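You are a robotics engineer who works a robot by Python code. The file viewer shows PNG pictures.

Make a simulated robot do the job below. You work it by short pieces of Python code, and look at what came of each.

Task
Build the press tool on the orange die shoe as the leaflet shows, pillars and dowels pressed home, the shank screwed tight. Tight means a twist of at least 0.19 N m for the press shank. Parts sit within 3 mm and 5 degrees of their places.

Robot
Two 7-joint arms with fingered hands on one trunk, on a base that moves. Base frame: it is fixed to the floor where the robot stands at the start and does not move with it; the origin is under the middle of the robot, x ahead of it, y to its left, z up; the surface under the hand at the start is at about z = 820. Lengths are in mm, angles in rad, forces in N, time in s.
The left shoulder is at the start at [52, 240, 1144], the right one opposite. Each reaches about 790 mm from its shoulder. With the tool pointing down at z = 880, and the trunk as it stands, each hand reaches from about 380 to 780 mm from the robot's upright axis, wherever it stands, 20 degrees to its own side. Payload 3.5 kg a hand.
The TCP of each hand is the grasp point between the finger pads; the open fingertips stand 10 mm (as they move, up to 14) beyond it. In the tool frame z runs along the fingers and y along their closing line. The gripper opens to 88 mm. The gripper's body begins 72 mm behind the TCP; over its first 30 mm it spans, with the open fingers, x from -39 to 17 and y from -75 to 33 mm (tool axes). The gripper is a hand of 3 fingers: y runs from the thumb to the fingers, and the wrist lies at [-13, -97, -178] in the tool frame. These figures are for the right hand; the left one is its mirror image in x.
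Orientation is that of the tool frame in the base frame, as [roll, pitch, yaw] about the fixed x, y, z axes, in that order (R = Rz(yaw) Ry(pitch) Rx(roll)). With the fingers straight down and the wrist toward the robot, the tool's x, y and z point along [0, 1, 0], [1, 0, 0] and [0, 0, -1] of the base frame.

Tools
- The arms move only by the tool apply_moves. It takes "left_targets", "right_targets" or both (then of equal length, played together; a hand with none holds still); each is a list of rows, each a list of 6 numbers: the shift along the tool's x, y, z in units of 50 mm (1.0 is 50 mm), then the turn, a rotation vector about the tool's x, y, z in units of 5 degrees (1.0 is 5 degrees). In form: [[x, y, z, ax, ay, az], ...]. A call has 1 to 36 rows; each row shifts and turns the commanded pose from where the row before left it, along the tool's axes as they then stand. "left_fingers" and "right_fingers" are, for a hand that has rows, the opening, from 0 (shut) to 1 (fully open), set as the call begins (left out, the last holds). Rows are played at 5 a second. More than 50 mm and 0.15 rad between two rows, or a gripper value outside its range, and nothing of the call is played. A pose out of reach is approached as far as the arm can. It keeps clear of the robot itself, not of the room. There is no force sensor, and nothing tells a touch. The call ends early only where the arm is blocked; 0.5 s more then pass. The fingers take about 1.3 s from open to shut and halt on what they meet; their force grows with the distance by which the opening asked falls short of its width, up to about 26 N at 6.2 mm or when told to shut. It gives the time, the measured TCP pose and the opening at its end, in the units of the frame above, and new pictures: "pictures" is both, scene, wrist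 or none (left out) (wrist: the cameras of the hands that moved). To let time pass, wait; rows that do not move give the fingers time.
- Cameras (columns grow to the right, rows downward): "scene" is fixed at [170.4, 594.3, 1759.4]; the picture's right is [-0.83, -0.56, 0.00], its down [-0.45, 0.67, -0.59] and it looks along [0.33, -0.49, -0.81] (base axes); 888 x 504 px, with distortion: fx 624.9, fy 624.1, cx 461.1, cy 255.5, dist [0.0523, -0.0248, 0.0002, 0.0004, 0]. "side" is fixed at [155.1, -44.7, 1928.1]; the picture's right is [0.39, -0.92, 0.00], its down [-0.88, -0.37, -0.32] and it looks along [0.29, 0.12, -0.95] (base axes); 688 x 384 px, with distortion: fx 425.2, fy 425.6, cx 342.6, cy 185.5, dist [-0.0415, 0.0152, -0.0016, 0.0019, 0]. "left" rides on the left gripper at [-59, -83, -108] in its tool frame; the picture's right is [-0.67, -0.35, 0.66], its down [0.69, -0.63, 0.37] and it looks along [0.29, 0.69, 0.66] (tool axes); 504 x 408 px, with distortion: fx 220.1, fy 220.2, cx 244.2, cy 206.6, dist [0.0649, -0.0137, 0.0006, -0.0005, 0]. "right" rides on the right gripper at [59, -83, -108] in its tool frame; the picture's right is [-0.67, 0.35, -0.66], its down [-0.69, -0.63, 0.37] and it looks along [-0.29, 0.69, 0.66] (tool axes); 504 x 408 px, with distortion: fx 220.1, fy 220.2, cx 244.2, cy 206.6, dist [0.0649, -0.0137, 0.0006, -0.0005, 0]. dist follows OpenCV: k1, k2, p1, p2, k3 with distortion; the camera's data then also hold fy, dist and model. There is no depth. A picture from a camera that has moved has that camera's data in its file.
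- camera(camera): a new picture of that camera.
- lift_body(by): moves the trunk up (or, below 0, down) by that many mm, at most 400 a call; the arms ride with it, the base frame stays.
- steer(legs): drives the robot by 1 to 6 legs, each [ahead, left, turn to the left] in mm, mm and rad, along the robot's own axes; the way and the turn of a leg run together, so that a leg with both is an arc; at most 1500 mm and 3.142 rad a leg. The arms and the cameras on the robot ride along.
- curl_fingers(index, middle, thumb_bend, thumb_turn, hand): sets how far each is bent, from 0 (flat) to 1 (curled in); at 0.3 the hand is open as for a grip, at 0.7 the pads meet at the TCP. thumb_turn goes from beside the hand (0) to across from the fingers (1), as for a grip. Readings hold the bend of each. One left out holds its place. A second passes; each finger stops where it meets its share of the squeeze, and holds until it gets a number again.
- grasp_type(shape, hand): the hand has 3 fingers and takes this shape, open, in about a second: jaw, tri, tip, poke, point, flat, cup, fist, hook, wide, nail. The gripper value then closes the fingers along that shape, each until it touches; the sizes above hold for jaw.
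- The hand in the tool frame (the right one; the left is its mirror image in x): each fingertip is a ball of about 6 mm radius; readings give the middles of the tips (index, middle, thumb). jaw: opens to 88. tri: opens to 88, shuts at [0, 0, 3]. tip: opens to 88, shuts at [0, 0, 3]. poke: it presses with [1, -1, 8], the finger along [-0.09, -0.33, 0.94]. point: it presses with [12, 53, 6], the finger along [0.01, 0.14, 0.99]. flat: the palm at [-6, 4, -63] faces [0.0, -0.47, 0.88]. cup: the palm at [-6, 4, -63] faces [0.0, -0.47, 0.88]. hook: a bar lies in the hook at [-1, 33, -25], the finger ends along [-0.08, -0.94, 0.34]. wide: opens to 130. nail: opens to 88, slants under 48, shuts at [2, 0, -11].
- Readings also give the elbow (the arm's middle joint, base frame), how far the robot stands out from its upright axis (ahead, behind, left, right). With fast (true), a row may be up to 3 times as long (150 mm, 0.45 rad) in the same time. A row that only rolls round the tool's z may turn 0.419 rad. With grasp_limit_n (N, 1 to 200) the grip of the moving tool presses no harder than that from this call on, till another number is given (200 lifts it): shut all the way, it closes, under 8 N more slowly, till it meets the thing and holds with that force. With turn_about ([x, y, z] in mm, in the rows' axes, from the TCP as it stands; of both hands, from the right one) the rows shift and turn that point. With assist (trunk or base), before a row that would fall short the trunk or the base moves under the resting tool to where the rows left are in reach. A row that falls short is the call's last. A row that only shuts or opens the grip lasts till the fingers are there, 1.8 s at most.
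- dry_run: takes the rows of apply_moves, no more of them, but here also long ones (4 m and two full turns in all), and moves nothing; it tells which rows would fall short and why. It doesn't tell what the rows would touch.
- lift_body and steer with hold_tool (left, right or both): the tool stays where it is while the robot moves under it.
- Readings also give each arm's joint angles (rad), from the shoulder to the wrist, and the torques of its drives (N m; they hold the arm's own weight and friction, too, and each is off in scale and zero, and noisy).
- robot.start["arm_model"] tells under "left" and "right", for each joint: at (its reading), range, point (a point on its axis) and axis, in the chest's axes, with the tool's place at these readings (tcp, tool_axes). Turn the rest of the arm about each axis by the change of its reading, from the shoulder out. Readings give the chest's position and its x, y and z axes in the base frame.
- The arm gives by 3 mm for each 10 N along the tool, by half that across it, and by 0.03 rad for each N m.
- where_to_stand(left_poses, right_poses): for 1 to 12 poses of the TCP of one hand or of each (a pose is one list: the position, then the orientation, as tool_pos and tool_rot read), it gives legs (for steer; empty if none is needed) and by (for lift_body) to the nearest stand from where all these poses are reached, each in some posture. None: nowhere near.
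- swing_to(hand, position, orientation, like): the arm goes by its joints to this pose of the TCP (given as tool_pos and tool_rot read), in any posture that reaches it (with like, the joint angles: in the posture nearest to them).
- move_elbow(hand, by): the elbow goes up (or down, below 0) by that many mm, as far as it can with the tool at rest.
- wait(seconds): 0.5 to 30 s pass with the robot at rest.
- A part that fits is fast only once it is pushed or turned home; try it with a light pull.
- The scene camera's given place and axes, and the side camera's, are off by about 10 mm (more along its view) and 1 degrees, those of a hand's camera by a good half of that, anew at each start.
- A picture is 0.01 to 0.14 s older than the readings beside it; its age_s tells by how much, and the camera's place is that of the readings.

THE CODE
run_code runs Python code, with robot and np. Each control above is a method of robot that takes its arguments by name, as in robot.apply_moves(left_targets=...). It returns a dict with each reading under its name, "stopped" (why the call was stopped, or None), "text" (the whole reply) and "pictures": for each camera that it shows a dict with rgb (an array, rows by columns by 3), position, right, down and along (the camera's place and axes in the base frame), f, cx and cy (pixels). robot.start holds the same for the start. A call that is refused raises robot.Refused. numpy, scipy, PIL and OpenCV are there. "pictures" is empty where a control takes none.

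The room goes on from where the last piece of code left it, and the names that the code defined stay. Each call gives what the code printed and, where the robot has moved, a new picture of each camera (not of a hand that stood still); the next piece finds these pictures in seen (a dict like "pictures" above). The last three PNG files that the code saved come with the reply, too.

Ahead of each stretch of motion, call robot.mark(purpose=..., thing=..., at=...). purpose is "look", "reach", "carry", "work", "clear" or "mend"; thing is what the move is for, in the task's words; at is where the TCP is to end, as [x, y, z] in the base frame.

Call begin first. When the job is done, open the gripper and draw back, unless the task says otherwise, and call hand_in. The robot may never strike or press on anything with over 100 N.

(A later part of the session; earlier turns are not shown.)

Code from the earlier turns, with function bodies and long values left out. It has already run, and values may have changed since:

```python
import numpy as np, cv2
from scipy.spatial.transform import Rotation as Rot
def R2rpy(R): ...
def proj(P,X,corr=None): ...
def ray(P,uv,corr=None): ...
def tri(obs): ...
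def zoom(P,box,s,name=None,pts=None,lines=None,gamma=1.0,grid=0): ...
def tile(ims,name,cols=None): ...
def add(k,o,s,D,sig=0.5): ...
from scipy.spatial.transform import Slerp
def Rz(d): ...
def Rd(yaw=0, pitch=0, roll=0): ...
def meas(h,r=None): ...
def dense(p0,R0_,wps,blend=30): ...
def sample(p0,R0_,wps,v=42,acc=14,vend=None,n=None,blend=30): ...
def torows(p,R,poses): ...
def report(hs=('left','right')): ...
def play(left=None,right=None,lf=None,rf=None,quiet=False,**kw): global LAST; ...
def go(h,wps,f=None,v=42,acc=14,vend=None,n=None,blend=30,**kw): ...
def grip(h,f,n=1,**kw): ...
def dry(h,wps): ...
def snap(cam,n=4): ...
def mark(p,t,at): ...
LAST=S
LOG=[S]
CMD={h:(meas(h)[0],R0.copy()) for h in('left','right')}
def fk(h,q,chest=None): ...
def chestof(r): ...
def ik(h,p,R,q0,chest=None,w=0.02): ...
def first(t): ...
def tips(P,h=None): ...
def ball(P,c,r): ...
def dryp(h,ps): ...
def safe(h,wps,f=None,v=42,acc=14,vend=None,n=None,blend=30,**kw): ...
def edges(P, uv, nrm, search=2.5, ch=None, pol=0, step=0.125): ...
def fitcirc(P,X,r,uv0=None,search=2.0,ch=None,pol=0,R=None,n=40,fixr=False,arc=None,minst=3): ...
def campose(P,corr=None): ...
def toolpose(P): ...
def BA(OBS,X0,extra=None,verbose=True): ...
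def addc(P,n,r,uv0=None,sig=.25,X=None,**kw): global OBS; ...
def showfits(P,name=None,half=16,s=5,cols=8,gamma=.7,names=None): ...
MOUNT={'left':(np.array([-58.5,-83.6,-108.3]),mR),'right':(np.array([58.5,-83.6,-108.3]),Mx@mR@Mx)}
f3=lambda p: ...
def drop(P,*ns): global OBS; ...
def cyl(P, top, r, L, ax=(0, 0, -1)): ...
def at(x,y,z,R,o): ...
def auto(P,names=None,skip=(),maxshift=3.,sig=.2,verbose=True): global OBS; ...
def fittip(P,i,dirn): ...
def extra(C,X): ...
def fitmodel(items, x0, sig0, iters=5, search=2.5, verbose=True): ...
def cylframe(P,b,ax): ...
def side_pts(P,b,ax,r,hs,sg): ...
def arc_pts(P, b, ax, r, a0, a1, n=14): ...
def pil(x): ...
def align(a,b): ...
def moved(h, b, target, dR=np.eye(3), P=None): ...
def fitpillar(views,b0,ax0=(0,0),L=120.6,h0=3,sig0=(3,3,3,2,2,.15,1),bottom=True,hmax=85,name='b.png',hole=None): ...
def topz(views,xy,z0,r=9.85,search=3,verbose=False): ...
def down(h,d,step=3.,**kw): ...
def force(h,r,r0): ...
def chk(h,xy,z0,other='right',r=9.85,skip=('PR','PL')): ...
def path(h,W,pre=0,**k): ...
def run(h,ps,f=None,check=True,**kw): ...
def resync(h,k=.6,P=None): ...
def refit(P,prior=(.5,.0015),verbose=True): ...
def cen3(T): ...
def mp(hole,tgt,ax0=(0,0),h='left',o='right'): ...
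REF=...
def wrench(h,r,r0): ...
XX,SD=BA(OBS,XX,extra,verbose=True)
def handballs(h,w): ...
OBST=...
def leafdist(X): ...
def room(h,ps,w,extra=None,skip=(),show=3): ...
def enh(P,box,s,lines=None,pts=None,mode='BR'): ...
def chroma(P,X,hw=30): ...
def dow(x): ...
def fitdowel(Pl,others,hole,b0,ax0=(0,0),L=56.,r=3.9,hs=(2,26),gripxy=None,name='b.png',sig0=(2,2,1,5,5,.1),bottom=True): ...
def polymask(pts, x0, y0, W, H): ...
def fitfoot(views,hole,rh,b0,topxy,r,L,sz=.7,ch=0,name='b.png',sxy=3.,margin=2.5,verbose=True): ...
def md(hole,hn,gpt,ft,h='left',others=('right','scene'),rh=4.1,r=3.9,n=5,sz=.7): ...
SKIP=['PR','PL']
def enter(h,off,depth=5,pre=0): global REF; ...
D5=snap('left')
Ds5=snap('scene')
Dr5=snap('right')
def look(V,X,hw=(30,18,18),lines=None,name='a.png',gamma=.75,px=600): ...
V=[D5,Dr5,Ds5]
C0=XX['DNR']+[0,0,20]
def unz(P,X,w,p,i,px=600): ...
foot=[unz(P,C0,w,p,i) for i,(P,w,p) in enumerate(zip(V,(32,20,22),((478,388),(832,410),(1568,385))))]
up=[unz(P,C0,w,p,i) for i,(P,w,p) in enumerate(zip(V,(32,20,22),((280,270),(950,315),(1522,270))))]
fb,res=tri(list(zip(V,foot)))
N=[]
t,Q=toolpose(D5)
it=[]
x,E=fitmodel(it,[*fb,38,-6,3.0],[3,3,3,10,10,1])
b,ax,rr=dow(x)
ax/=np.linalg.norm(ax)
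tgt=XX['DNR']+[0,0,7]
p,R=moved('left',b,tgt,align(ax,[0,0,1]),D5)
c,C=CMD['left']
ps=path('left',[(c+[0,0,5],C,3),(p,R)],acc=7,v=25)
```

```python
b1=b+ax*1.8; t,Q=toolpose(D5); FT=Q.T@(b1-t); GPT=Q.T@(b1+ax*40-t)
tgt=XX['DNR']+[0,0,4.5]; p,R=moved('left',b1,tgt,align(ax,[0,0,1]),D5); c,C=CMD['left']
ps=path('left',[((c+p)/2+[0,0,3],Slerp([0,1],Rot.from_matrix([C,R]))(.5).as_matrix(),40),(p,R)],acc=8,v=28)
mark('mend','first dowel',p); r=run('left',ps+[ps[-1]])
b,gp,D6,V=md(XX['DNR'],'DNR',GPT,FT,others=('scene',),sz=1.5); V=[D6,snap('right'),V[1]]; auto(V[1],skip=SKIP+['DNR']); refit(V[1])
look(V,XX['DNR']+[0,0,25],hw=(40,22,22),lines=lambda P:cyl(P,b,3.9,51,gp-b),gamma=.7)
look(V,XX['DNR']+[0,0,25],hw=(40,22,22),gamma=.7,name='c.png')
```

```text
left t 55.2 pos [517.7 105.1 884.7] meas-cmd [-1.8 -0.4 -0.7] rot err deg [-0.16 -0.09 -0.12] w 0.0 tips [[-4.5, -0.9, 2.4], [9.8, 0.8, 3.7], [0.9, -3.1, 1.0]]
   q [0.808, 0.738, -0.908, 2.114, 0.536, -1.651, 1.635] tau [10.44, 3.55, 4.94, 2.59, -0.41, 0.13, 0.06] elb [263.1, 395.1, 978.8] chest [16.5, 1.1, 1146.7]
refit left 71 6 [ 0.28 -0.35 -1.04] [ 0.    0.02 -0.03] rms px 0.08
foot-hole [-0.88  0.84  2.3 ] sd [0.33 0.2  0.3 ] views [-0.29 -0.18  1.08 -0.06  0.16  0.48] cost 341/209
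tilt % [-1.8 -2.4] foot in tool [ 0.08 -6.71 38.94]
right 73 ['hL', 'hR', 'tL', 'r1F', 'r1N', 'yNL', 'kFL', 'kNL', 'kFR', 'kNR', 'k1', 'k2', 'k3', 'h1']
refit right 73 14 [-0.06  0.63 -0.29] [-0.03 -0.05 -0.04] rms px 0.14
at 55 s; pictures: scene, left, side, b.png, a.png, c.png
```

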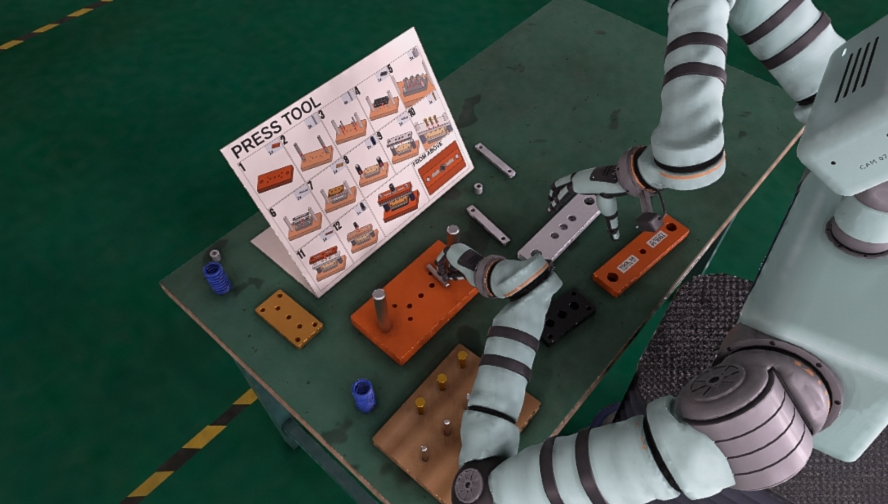

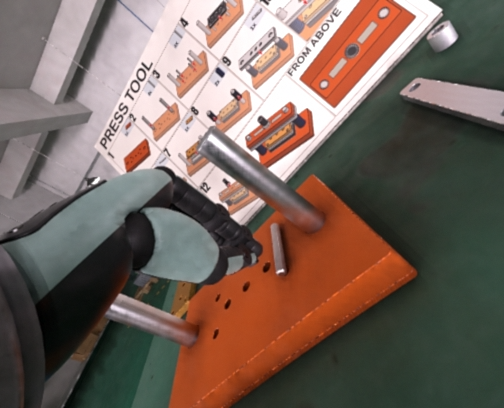

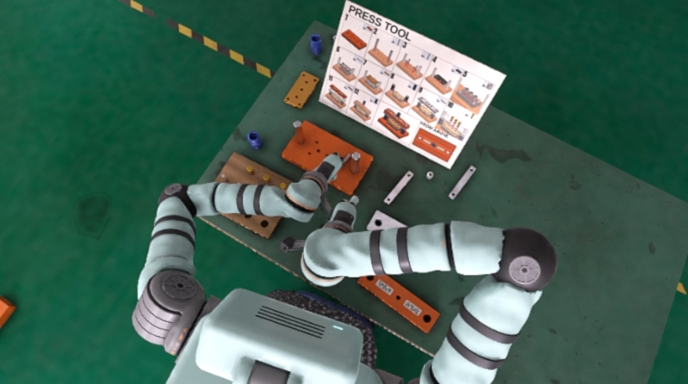

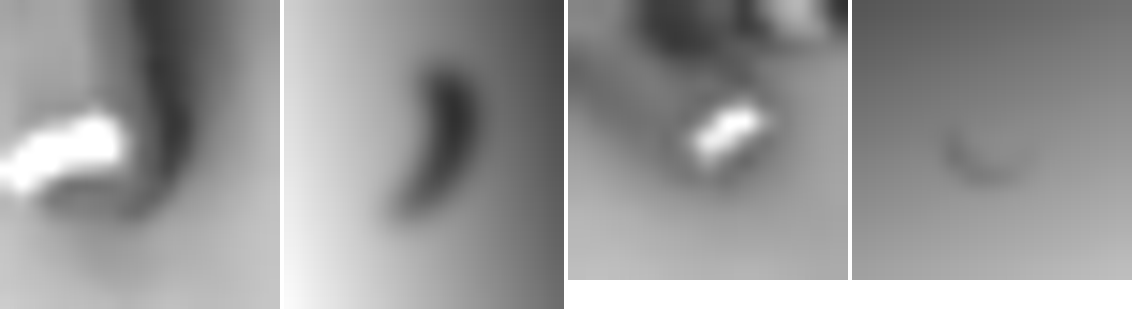

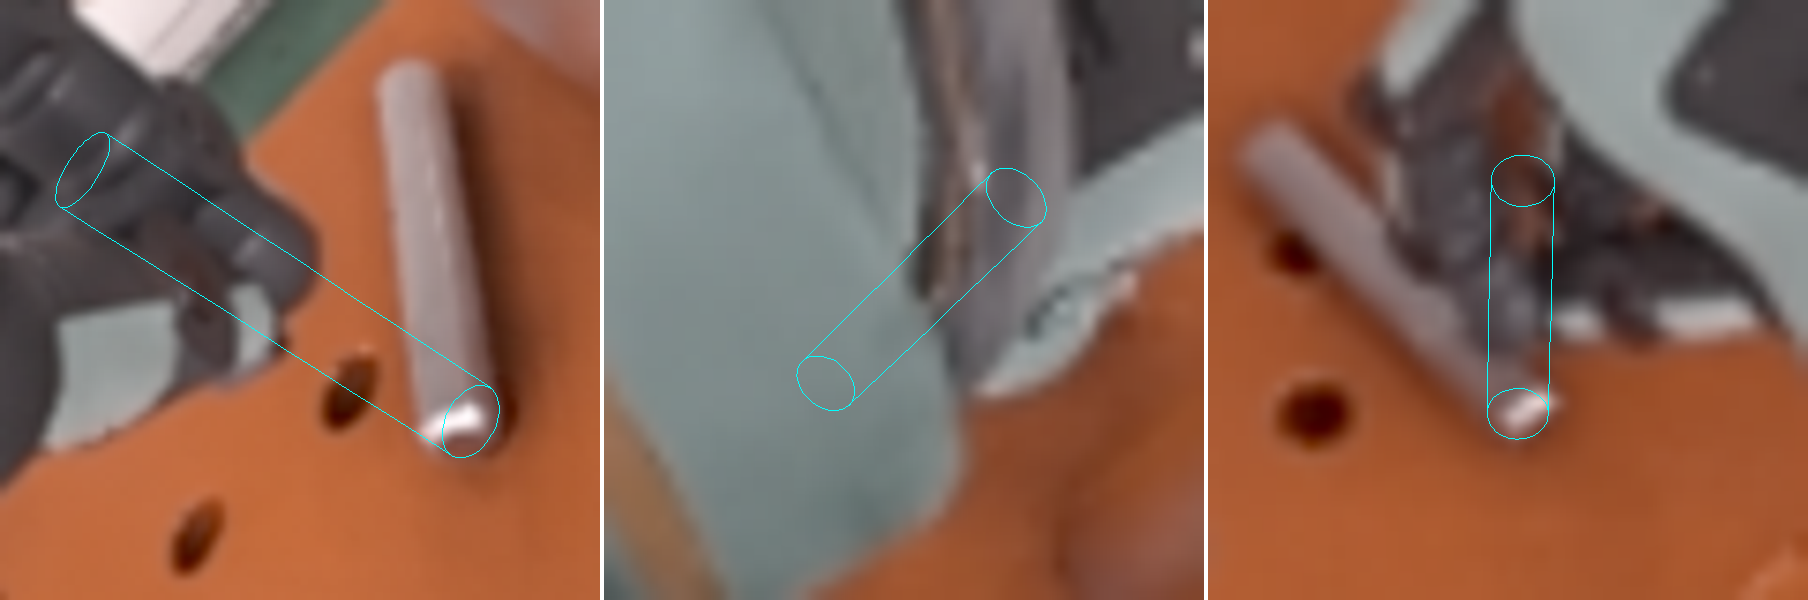

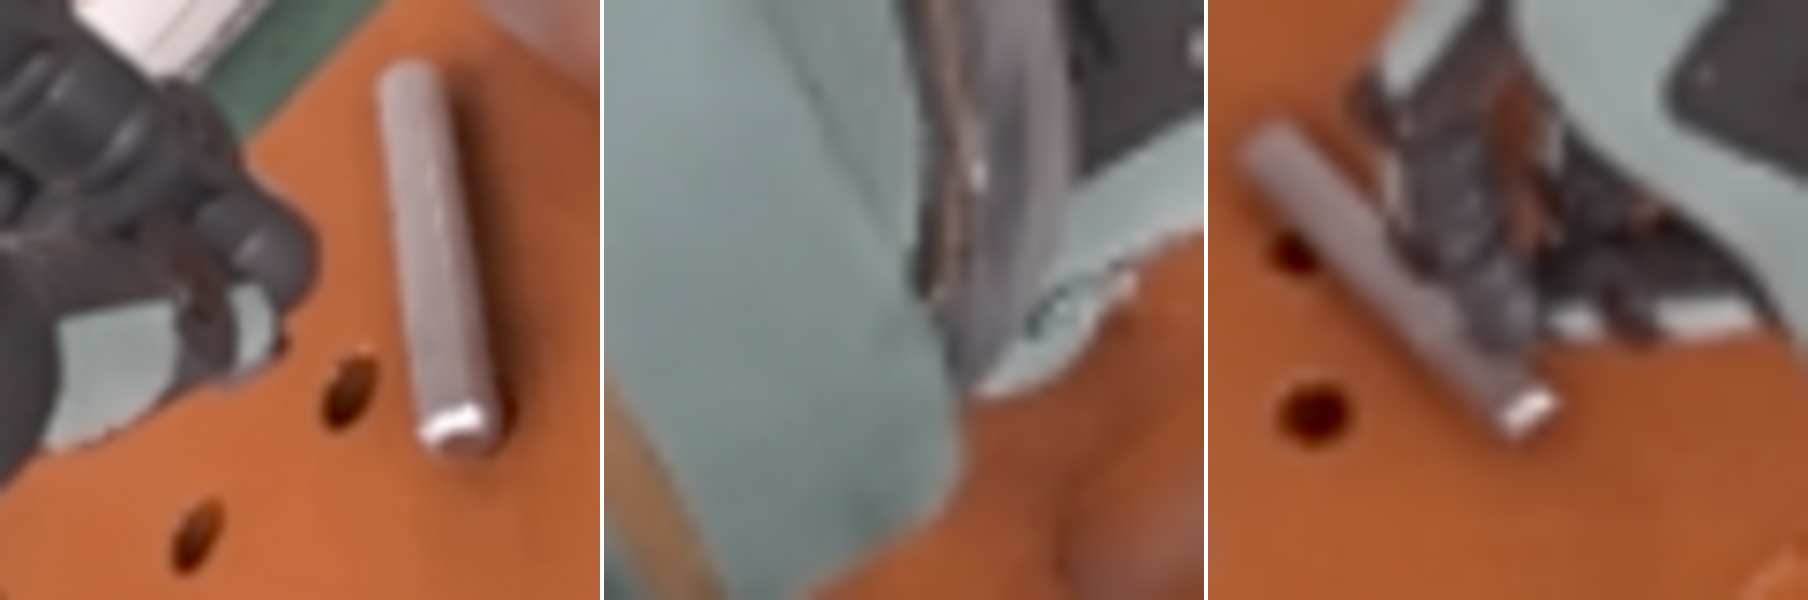

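```python
def lying(x): return np.array([x[0],x[1],XX['DNR'][2]+x[4]]),np.array([np.cos(np.radians(x[2])),np.sin(np.radians(x[2])),0]),x[3]
V=[D6,V[2]]; n0=tri([(D6,unz(D6,XX['DNR']+[0,0,25],40,(458,432),0)),(V[1],unz(V[1],XX['DNR']+[0,0,25],22,(1530,415),2))]); f0=tri([(D6,unz(D6,XX['DNR']+[0,0,25],40,(410,80),0)),(V[1],unz(V[1],XX['DNR']+[0,0,25],22,(1262,140),2))])
print(n0,f0,np.linalg.norm(n0[0]-f0[0]))
c,C=CMD['left']; R2=Rd(-15); hov=np.array([XX['d2'][0],XX['d2'][1],925.])
ps=path('left',[(c+[-25,12,35],C,35),(np.array([440,215,940]),Rd(-20,5),40),(hov,Rd(-25))])
del OBST['d2']; room('left',ps,0)
mark('reach','second dowel',hov); r=run('left',ps)
if r:
    LAST=robot.grasp_type(shape='tip',hand='left'); LOG.append(LAST); report(['left']); print(LAST['left_bend'])
    E1=snap('left'); Es=snap('scene',8); Er=snap('right',8)
    for P in(E1,Er): auto(P,skip=SKIP+['DNR','DFR']); refit(P)
    zoom(E1,(100,120,400,408),4,'a.png',lines=cyl(E1,XX['d2']-[0,0,1],3.9,44)+[ball(E1,c,6) for c in tips(E1)],gamma=.8)
```

```text
(array([523.38723748, 106.87407095, 848.99798399]), array([-0.01, -0.05,  0.03,  0.13])) (array([576.62962875,  90.88473161, 849.17033517]), array([-0.01, -0.11,  0.  ,  0.2 ])) 55.591734146416236
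room [('pilR', 13.8), ('pu2', 48.5), ('pu1', 50.9)]
left t 57.4 pos [376.9 270.9 922.5] meas-cmd [ 2.7  0.5 -2.5] rot err deg [ 0.19  0.01 -0.03] w 0.0 tips [[-4.5, -0.9, 2.4], [9.8, 0.8, 3.7], [0.9, -3.1, 1.0]]
   q [0.374, 1.672, -0.45, 2.464, 1.265, -0.962, 1.018] tau [6.16, 7.97, 4.47, 0.14, -0.03, 0.23, 0.01] elb [114.4, 538.6, 1168.9] chest [13.7, 2.3, 1148.2]
left t 58.3 pos [377.  271.  922.6] meas-cmd [ 2.8  0.6 -2.4] rot err deg [ 0.19  0.01 -0.03] w 76.8 tips [[-0.5, 47.0, 2.2], [7.2, -5.1, -37.8], [-0.2, -46.7, 2.2]]
   q [0.375, 1.672, -0.45, 2.464, 1.269, -0.965, 1.018] tau [5.6, 8.06, 4.95, 0.37, -0.08, 0.24, 0.03] elb [114.4, 538.6, 1168.9] chest [13.7, 2.4, 1148.2]
[0.33, 0.91, 0.35, 0.98]
left 74 ['DFL', 'DNL', 'SL', 'SM', 'SR', 'r1N', 'kFL', 'kNL', 'k1']
refit left 74 9 [-0.18 -0.43 -0.24] [ 0.01  0.02 -0.05] rms px 0.16
right 76 ['hL', 'hR', 'tL', 'DFL', 'DNL', 'SL', 'SM', 'SR', 'r1F', 'r1N', 'yNL', 'kFL', 'kNL', 'kFR', 'kNR', 'k1', 'k2', 'k3', 'h1']
refit right 76 19 [-0.16  0.5  -0.22] [-0.07 -0.07 -0.1 ] rms px 0.11
at 59 s; pictures: scene, left, side, a.png
```

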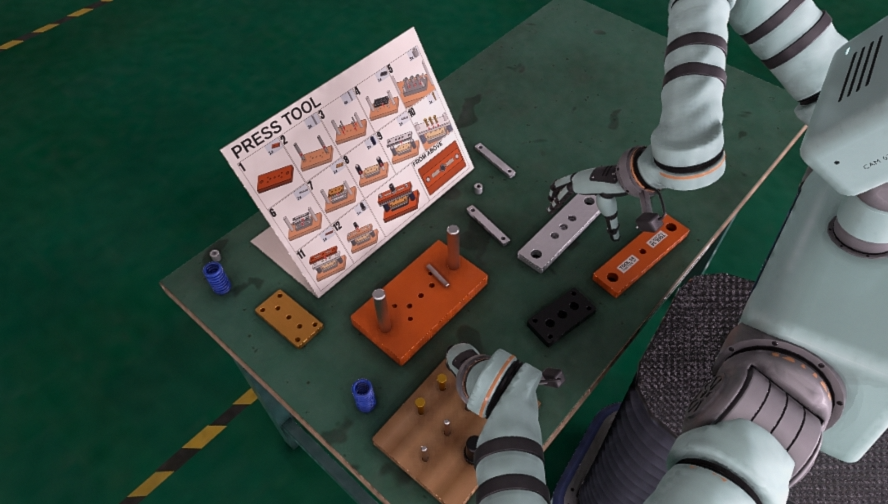

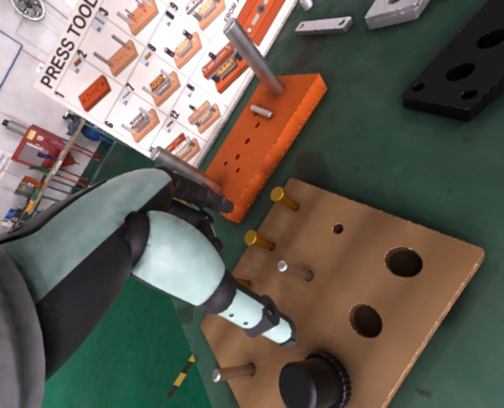

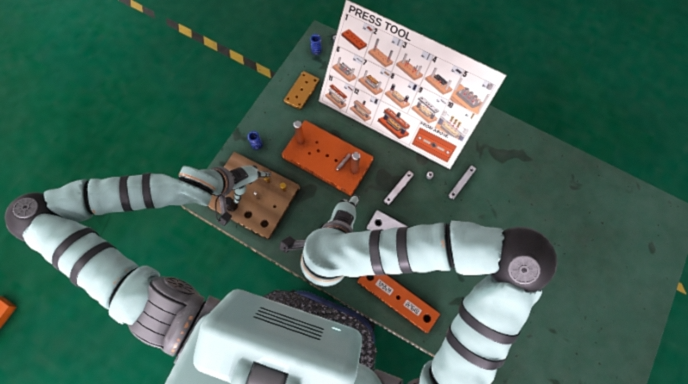

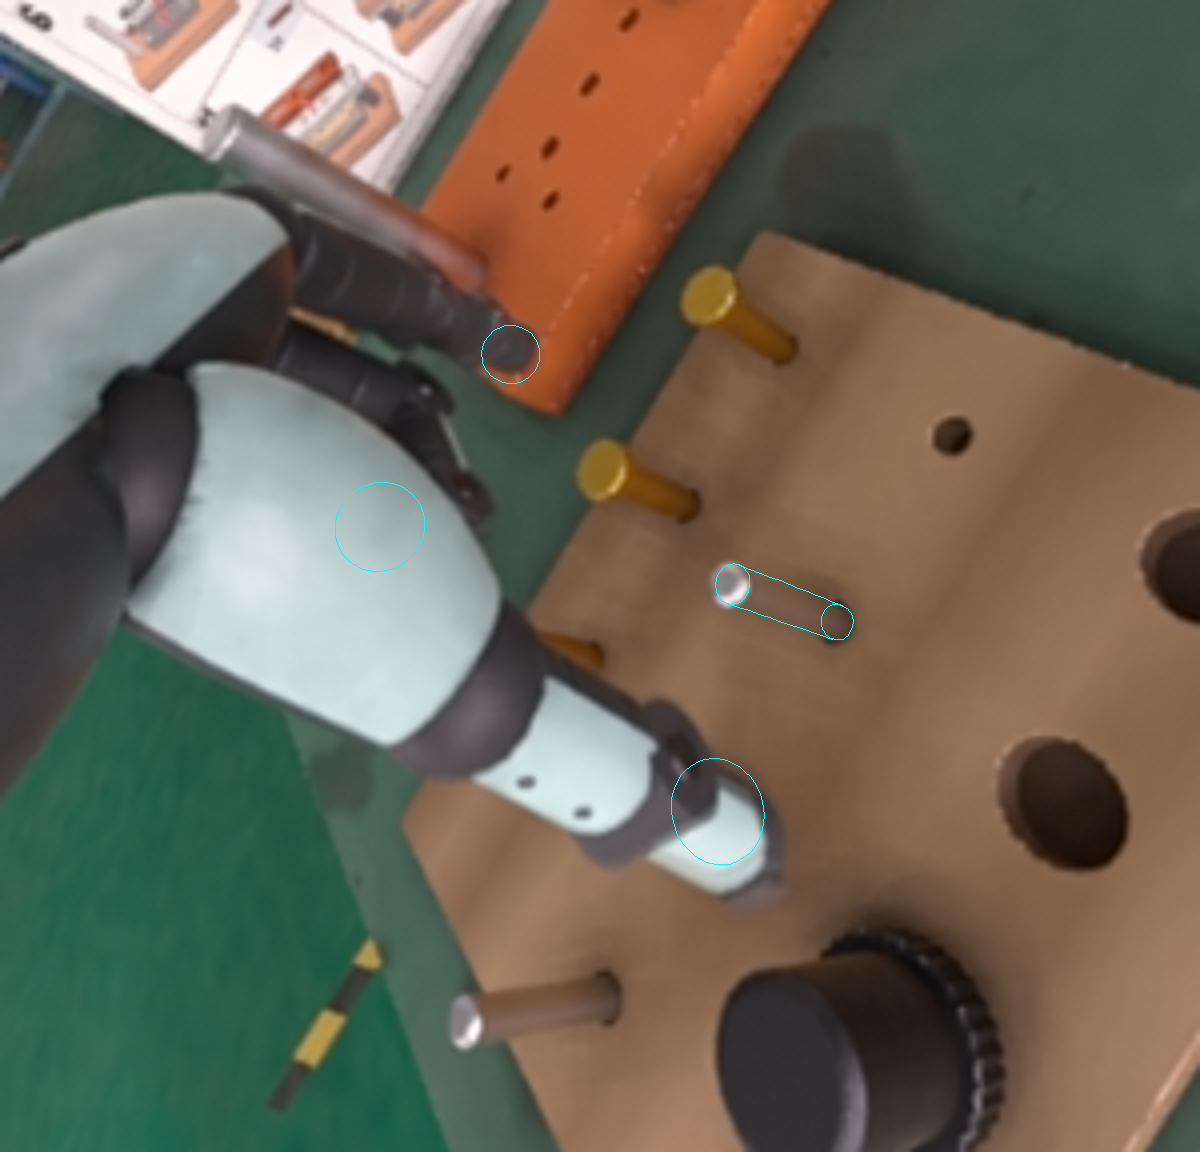

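```python
resync('left',.7,E1)
def fittop(P,X,r,sz=.15,a=110,pol=-1,search=2.5,verbose=False):
    # place of a pin's bright top rim at a known height
    it=[(P,lambda P,x:arc_pts(P,x[:3],(0,0,1),x[3],-180,170,36),dict(minst=6,pol=pol,search=search))]
    x,E=fitmodel(it,[*X,r],[2,2,sz,.3],verbose=verbose); return x,E[0][1]
x,_=fittop(E1,XX['d2']-[0,0,.8],3.9); print(x.round(2),XX['d2'])
R2=Rd(-25); OD=np.array([-.3,0,0]); g=at(*XX['d2'][:2],875,R2,OD)
mark('reach','second dowel',g)
ps=path('left',[(g,R2)],acc=8,vend=5,v=14); r=run('left',ps,f=0.28)
E2=snap('left'); auto(E2,skip=SKIP+['DNR','DFR']); refit(E2); t,Q=toolpose(E2)
x,pts=fittop(E2,XX['d2']-[0,0,.8],3.9); print(x.round(2),'in tool',(Q.T@(x[:3]-t)).round(2),(Q.T@(XX['d2']-t)).round(2))
zoom(E2,(205,205,305,305),9,'a.png',lines=cyl(E2,XX['d2']-[0,0,1],3.9,44)+[ball(E2,c,6) for c in tips(E2)],gamma=.8,pts=pts)
```

```text
[374.79 270.8  879.99   4.14] [374.20135019 270.44488102 880.78268659]
left t 60.3 pos [373.2 271.2 875.5] meas-cmd [-1.1  0.5  0.5] rot err deg [ 0.22  0.06 -0.03] w 25.4 tips [[0.1, 15.9, 3.7], [6.5, -4.7, -40.0], [0.0, -19.5, 2.8]]
   q [0.304, 1.543, -0.518, 2.426, 1.087, -0.974, 1.019] tau [5.67, 8.65, 4.9, 1.16, -0.11, 0.31, 0.05] elb [112.1, 539.5, 1126.8] chest [13.7, 2.4, 1148.2]
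left 77 ['DFL', 'DNL', 'SL', 'SM', 'SR', 'kFL', 'kNL', 'k1']
refit left 77 8 [ 0.08 -0.1  -0.3 ] [ 0.01  0.03 -0.01] rms px 0.06
[374.74 270.88 879.99   3.95] in tool [ 1.27  1.23 -4.24] [ 0.64  0.93 -5.04]
at 60 s; pictures: scene, left, side, a.png
```

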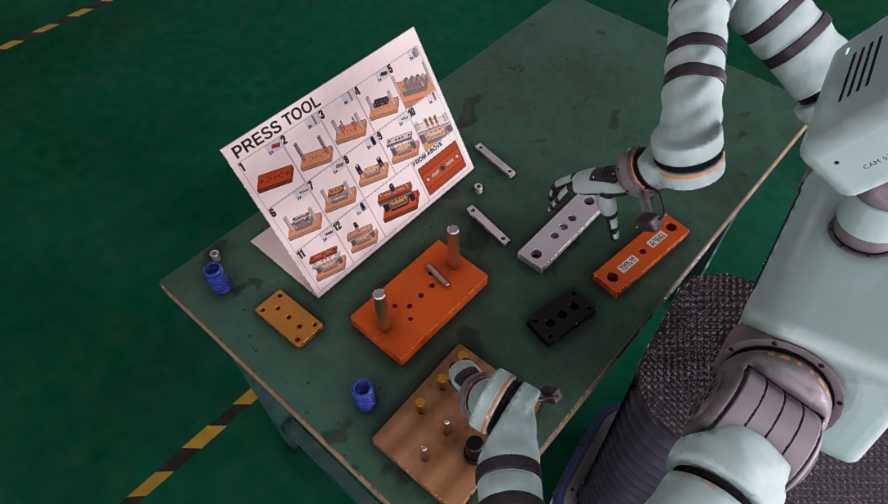

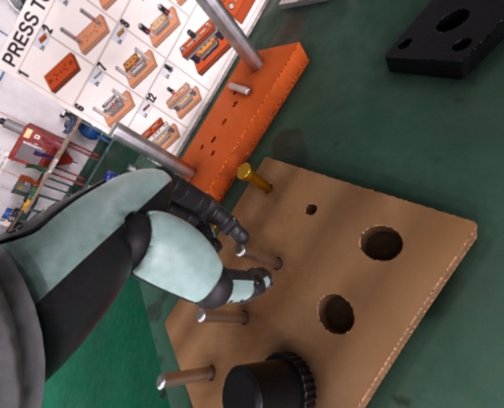

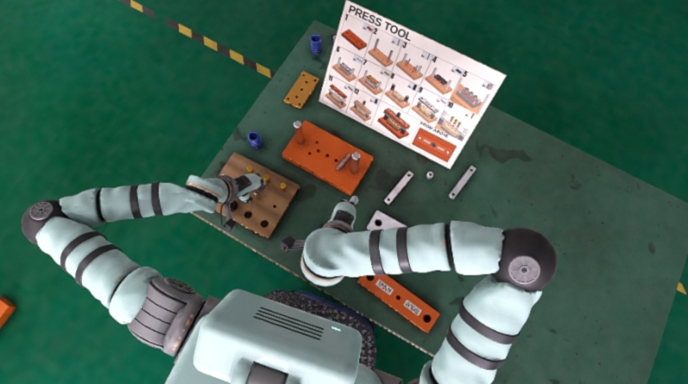

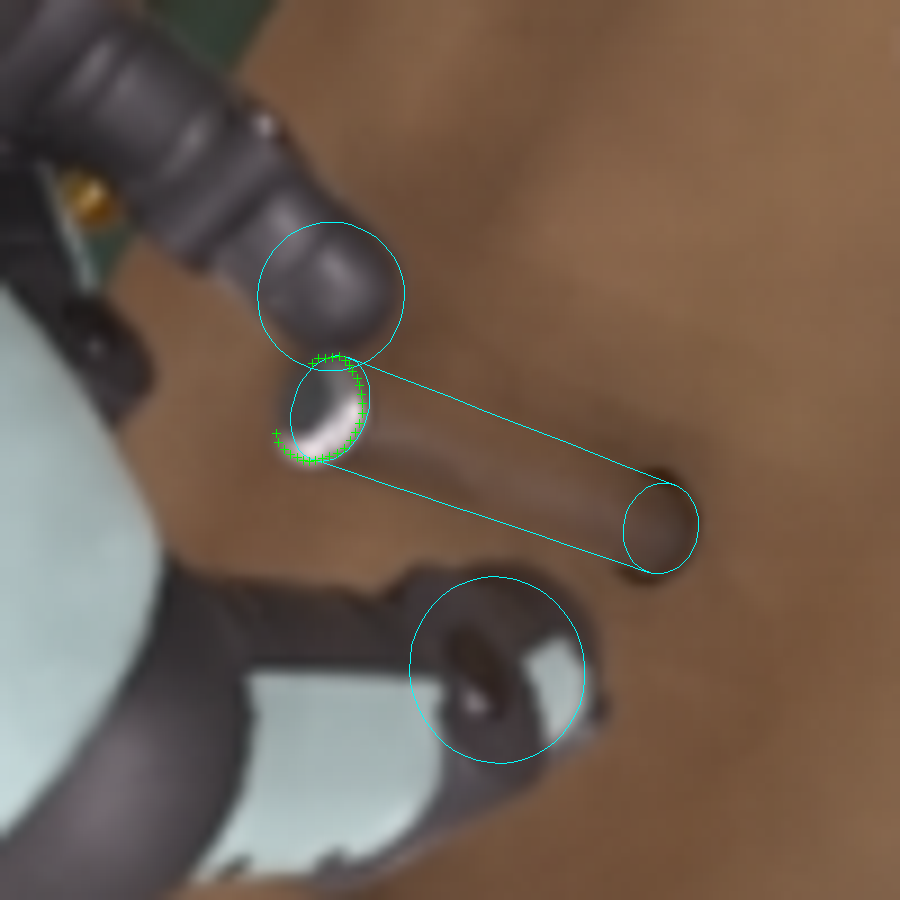

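```python
c,R=CMD['left']; g=c+R@np.array([.9,1.4,.5])
r=play(left=[(g,R)]*7,lf=0,grasp_limit_n=6)
E3=snap('left'); auto(E3,skip=SKIP+['DNR','DFR'],verbose=False); refit(E3); t,Q=toolpose(E3); print((Q.T@(XX['d2']-t)).round(2),LAST['left_bend'])
zoom(E3,(205,205,305,305),9,'a.png',lines=cyl(E3,XX['d2']-[0,0,1],3.9,44)+[ball(E3,c,6) for c in tips(E3)],gamma=.7)
```

```text
left t 62.1 pos [374.4 271.3 875.2] meas-cmd [-1.6  0.4  0.7] rot err deg [ 0.19  0.01 -0.03] w 2.5 tips [[-1.7, 4.8, 3.9], [7.3, -3.0, -44.7], [-0.4, -10.4, 2.2]]
   q [0.304, 1.543, -0.518, 2.421, 1.087, -0.969, 1.014] tau [5.52, 8.33, 4.73, 1.26, 0.01, 0.26, 0.05] elb [112.1, 539.5, 1126.8] chest [13.7, 2.4, 1148.2]
refit left 78 7 [ 0.16 -0.33 -0.28] [ 0.05  0.02 -0.01] rms px 0.10
[-0.48  0.24 -5.5 ] [0.69, 0.97, 0.66, 1.0]
at 62 s; pictures: scene, left, side, a.png
```

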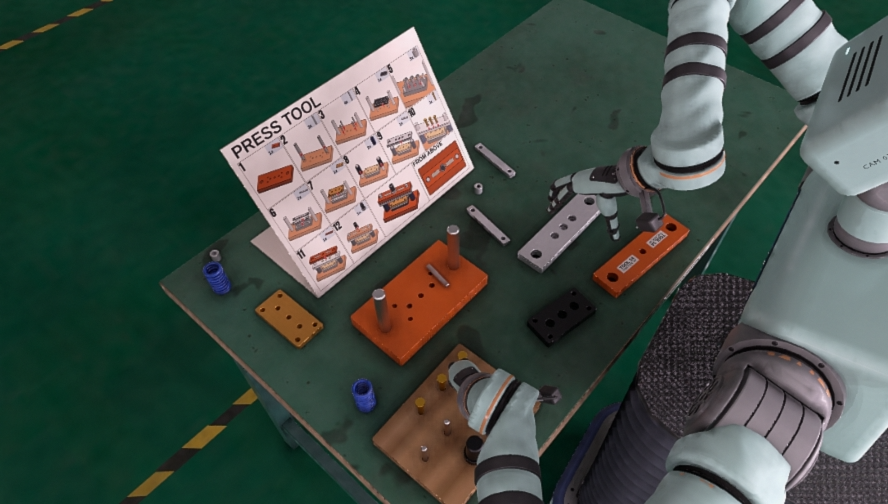

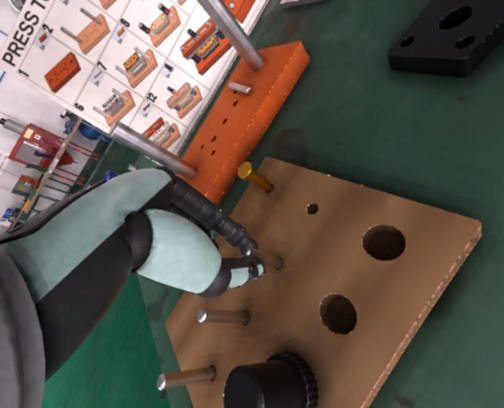

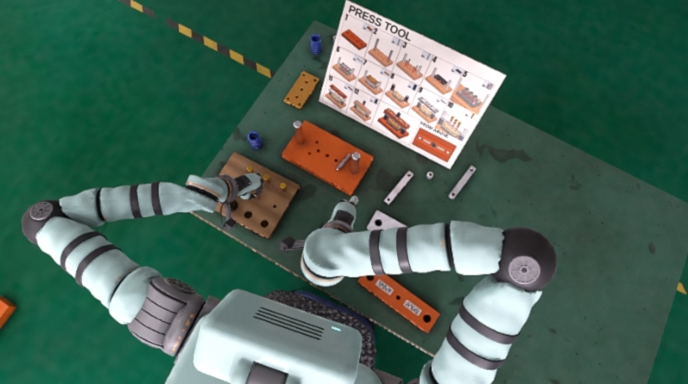

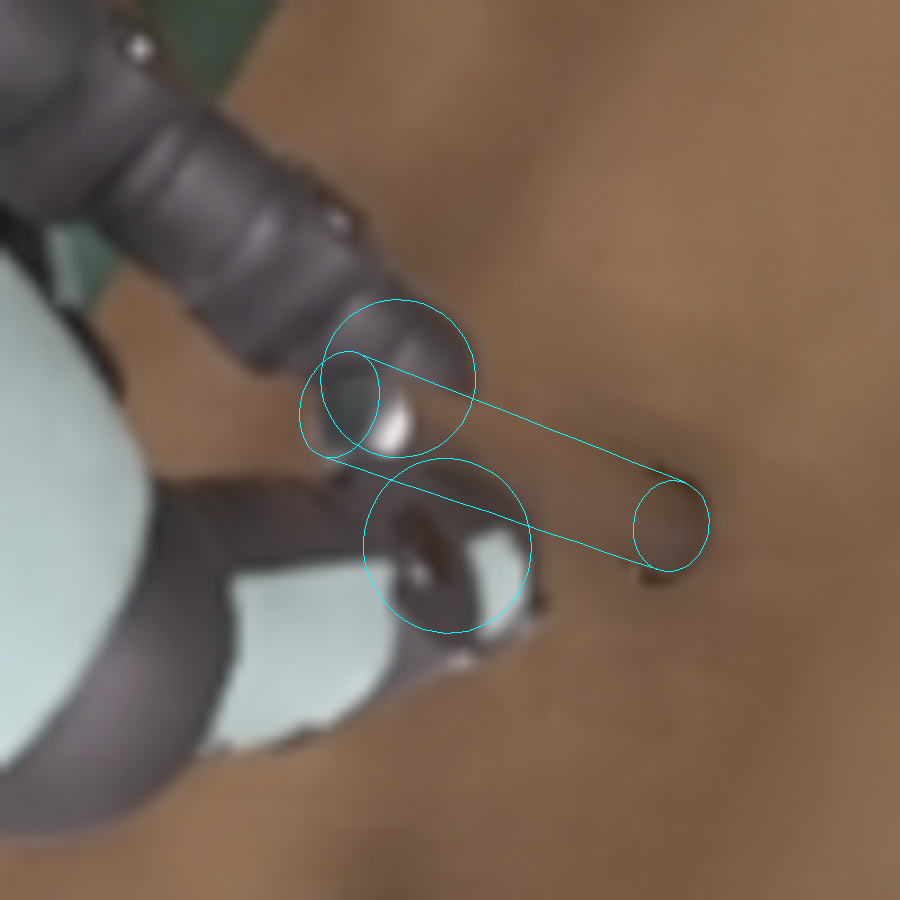

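```python
def handballs(h,w):
    a=w/2+6; s=1 if h=='left' else -1; B=[]; shape=LAST[h+'_shape']
    def cap(p,q,r0,r1,n=6):
        for t in np.linspace(0,1,n): B.append([*(np.array(p)*(1-t)+np.array(q)*t),r0*(1-t)+r1*t])
    for x0,x1 in(((-5,-7),(9,12)) if shape not in('tip','nail') else((0,-5),)):
        pip=(x1,27+.55*a,-30-.1*a); cap((x0,a,3),pip,6,9); cap(pip,(x1,28,-74),9,10)
    if shape in('tip','nail'): cap((7,-4,-42),(10,8,-27),6,8); cap((10,8,-27),(12,25,-32),8,9); cap((12,25,-32),(12,28,-74),9,10)
    mcp=(2,-30-.55*a,-45); cap((0,-a,2),mcp,7,12); cap(mcp,(5,-35,-80),14,20)
    for x0 in(-3,20): cap((x0*.7,22,-82),(x0,-45,-125),13,17)
    cap((8,-65,-140),(13,-97,-178),40,45,3); cap((-59,-83,-108),(-62,-100,-130),19,19,2); cap((-60,-95,-135),(-20,-85,-150),10,10,4)
    B=np.array(B,float); B[:,0]*=s; return B
DOW=np.array([[-1,-1,z,4] for z in range(10,52,8)],float)
c,R=CMD['left']; R3=Rd(5); GPT=np.array([-1,-2.8,3]); FT=np.array([-.3,.5,49.3]); e=XX['DFL']+[0,0,7.5]-R3@FT
ps=path('left',[(c+[0,0,68],R,22),(np.array([490,185,935]),Rd(-5),40),(np.array([e[0]-8,e[1]-3,915]),R3,15),(e,R3)],acc=9)
if room('left',ps+[(e-[0,0,28],R3)],4,DOW)>2:
    mark('carry','second dowel',e); r=run('left',ps+[ps[-1]])
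    if r:
        SKIP=['PR','PL','DNR','DFR']
        b,gp,E4,V=md(XX['DFL'],'DFL',GPT,FT,others=('right',)); V.append(snap('scene'))
        look(V,XX['DFL']+[0,0,25],hw=(40,22,22),lines=lambda P:cyl(P,b,3.9,55,gp-b),gamma=.7)
        look(V,XX['DFL']+[0,0,25],hw=(40,22,22),gamma=.7,name='c.png')
```

```text
room [('pu1', 12.8), ('pilL', 13.8), ('pu2', 20.8)]
left t 64.8 pos [571.7 190.4 903.7] meas-cmd [-4.5  1.1  2.4] rot err deg [-0.29  0.07 -0.12] w 2.7 tips [[-1.0, 5.1, 3.0], [6.6, -2.0, -49.9], [-0.1, -10.1, 1.9]]
   q [1.031, 0.892, -0.831, 1.801, 1.19, -1.679, 1.59] tau [12.37, 5.33, 6.12, 1.65, -0.28, 0.21, 0.04] elb [296.0, 414.5, 1051.4] chest [16.6, 1.1, 1149.2]
refit left 79 4 [ 0.63 -0.64 -0.23] [ 0.01  0.04 -0.07] rms px 0.10
refit right 80 17 [-0.16  0.61 -0.24] [-0.05 -0.06 -0.1 ] rms px 0.12
foot-hole [-7.94 -0.44  9.26] sd [0.47 0.35 0.59] views [ 0.05  0.25  0.75 -0.23  0.01  0.53] cost 46/223
tilt % [ 1.7 -0.6] foot in tool [-0.33 -3.58 49.5 ]
at 65 s; pictures: scene, left, side, b.png, a.png, c.png
```

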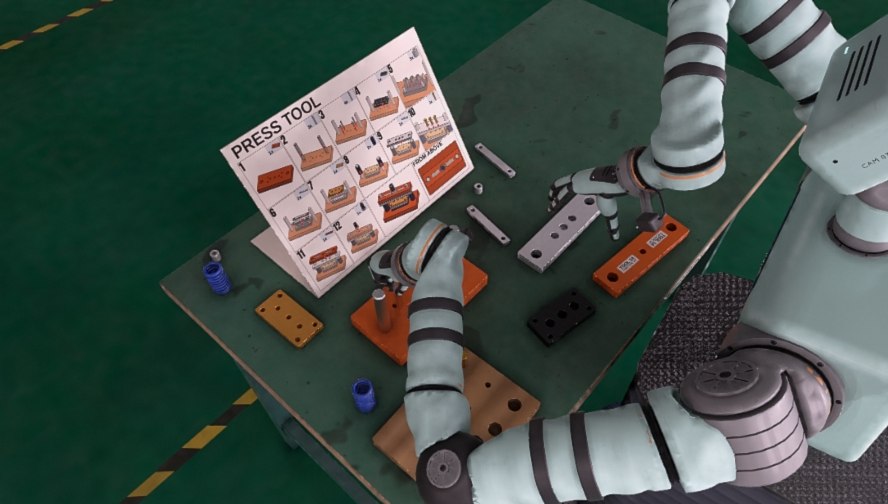

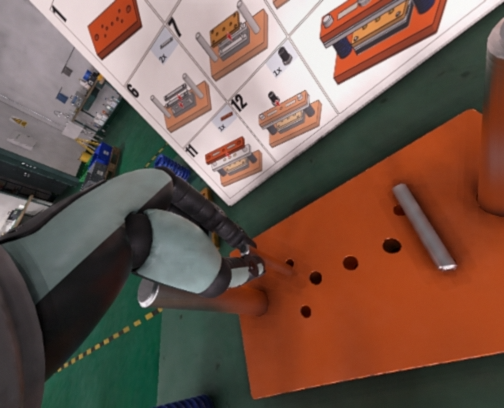

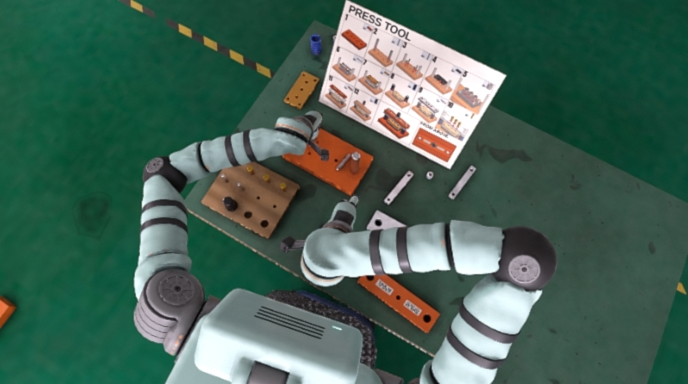

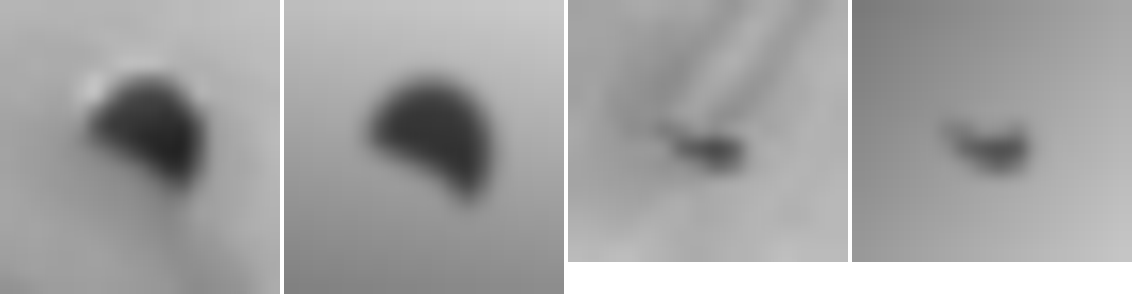

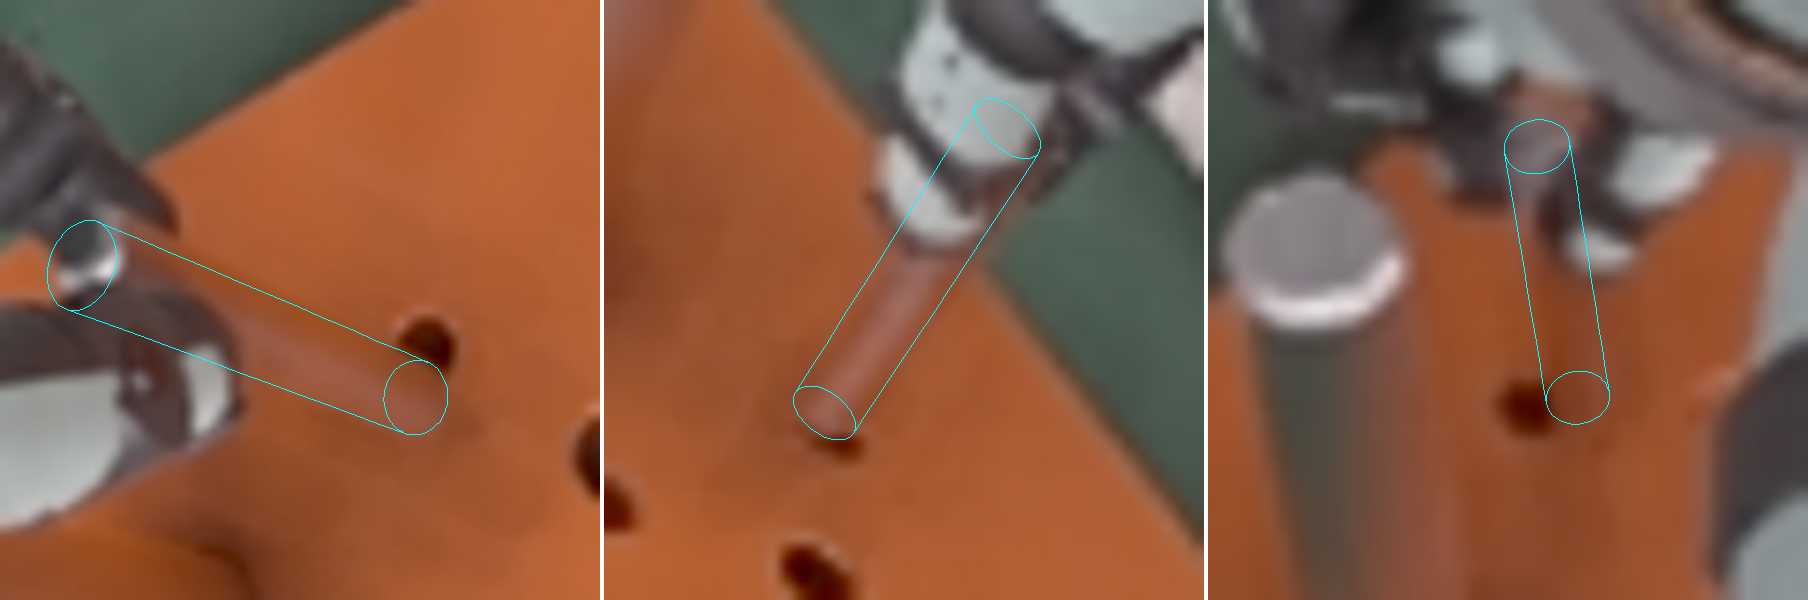

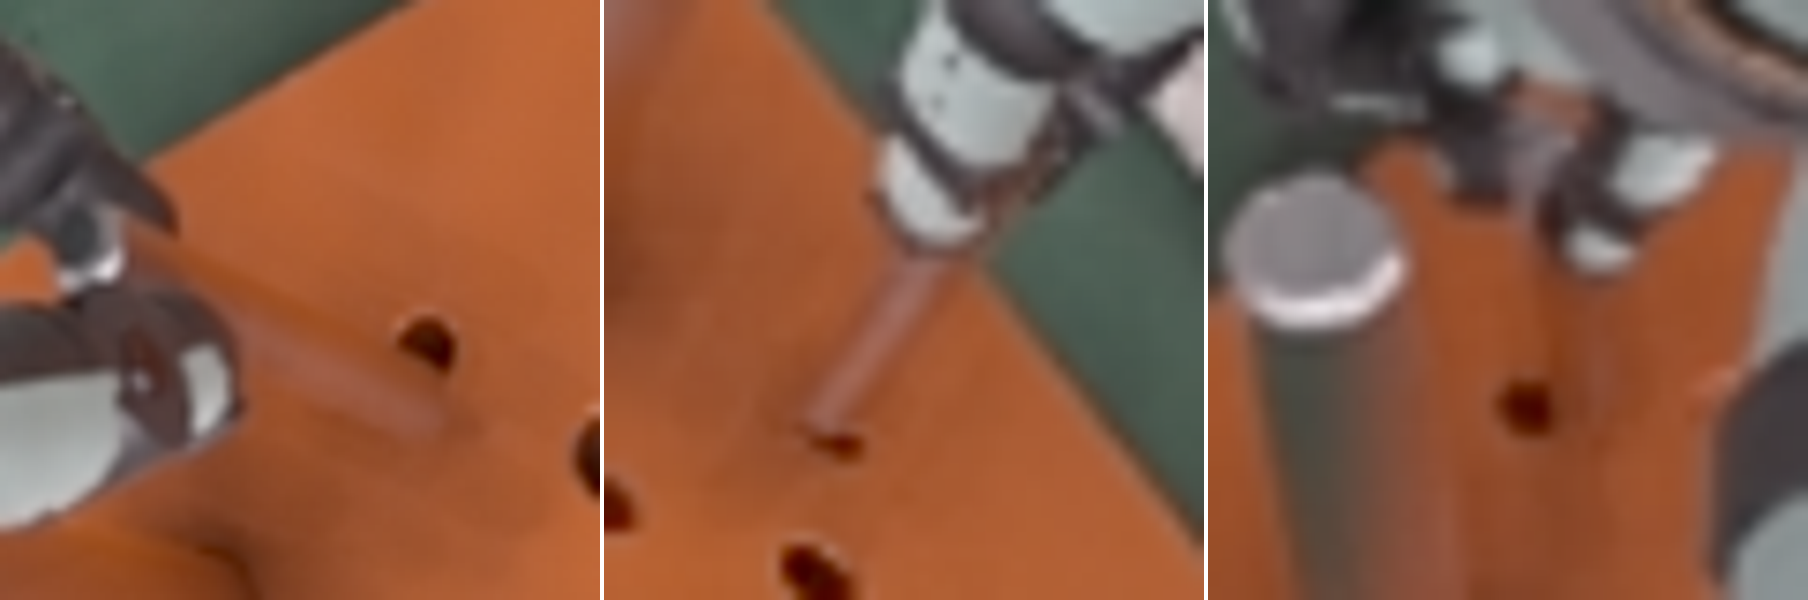

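```python
t,Q=toolpose(E4); FT=Q.T@(b-t); tgt=XX['DFL']+[0,0,4]
p,R=moved('left',b,tgt,align(gp-b,[0,0,1]),E4)
ps=path('left',[(p,R)],acc=5)+[(p,R)]; room('left',ps+[(p-[0,0,27],R)],4)
mark('carry','second dowel',p); r=run('left',ps)
b,gp,E5,V=md(XX['DFL'],'DFL',GPT,FT)
```

```text
room [('pilL', 11.6), ('pilR', 48.4), ('leaflet', 109.0)]
left t 65.7 pos [580.7 191.5 897.8] meas-cmd [-2.6  1.4  1.7] rot err deg [0.15 0.2  0.06] w 2.7 tips [[-1.0, 5.1, 3.0], [6.6, -2.0, -49.9], [-0.1, -10.1, 1.9]]
   q [1.025, 0.88, -0.833, 1.773, 1.148, -1.642, 1.567] tau [12.55, 4.71, 5.99, 1.93, -0.31, 0.15, 0.04] elb [292.1, 411.0, 1050.6] chest [16.5, 1.0, 1149.2]
refit left 82 3 [ 0.83 -0.41 -1.01] [ 0.01  0.06 -0.02] rms px 0.14
refit right 83 17 [-0.16  0.71 -0.36] [-0.03 -0.06 -0.09] rms px 0.14
foot-hole [-0.7   0.15  5.14] sd [0.23 0.19 0.41] views [ 0.01 -0.05  0.78 -0.02 -0.12  0.48  0.04 -0.05  0.54] cost 44/292
tilt % [3.2 0.6] foot in tool [-0.83 -4.9  47.77]
at 66 s; pictures: scene, left, side, b.png
```

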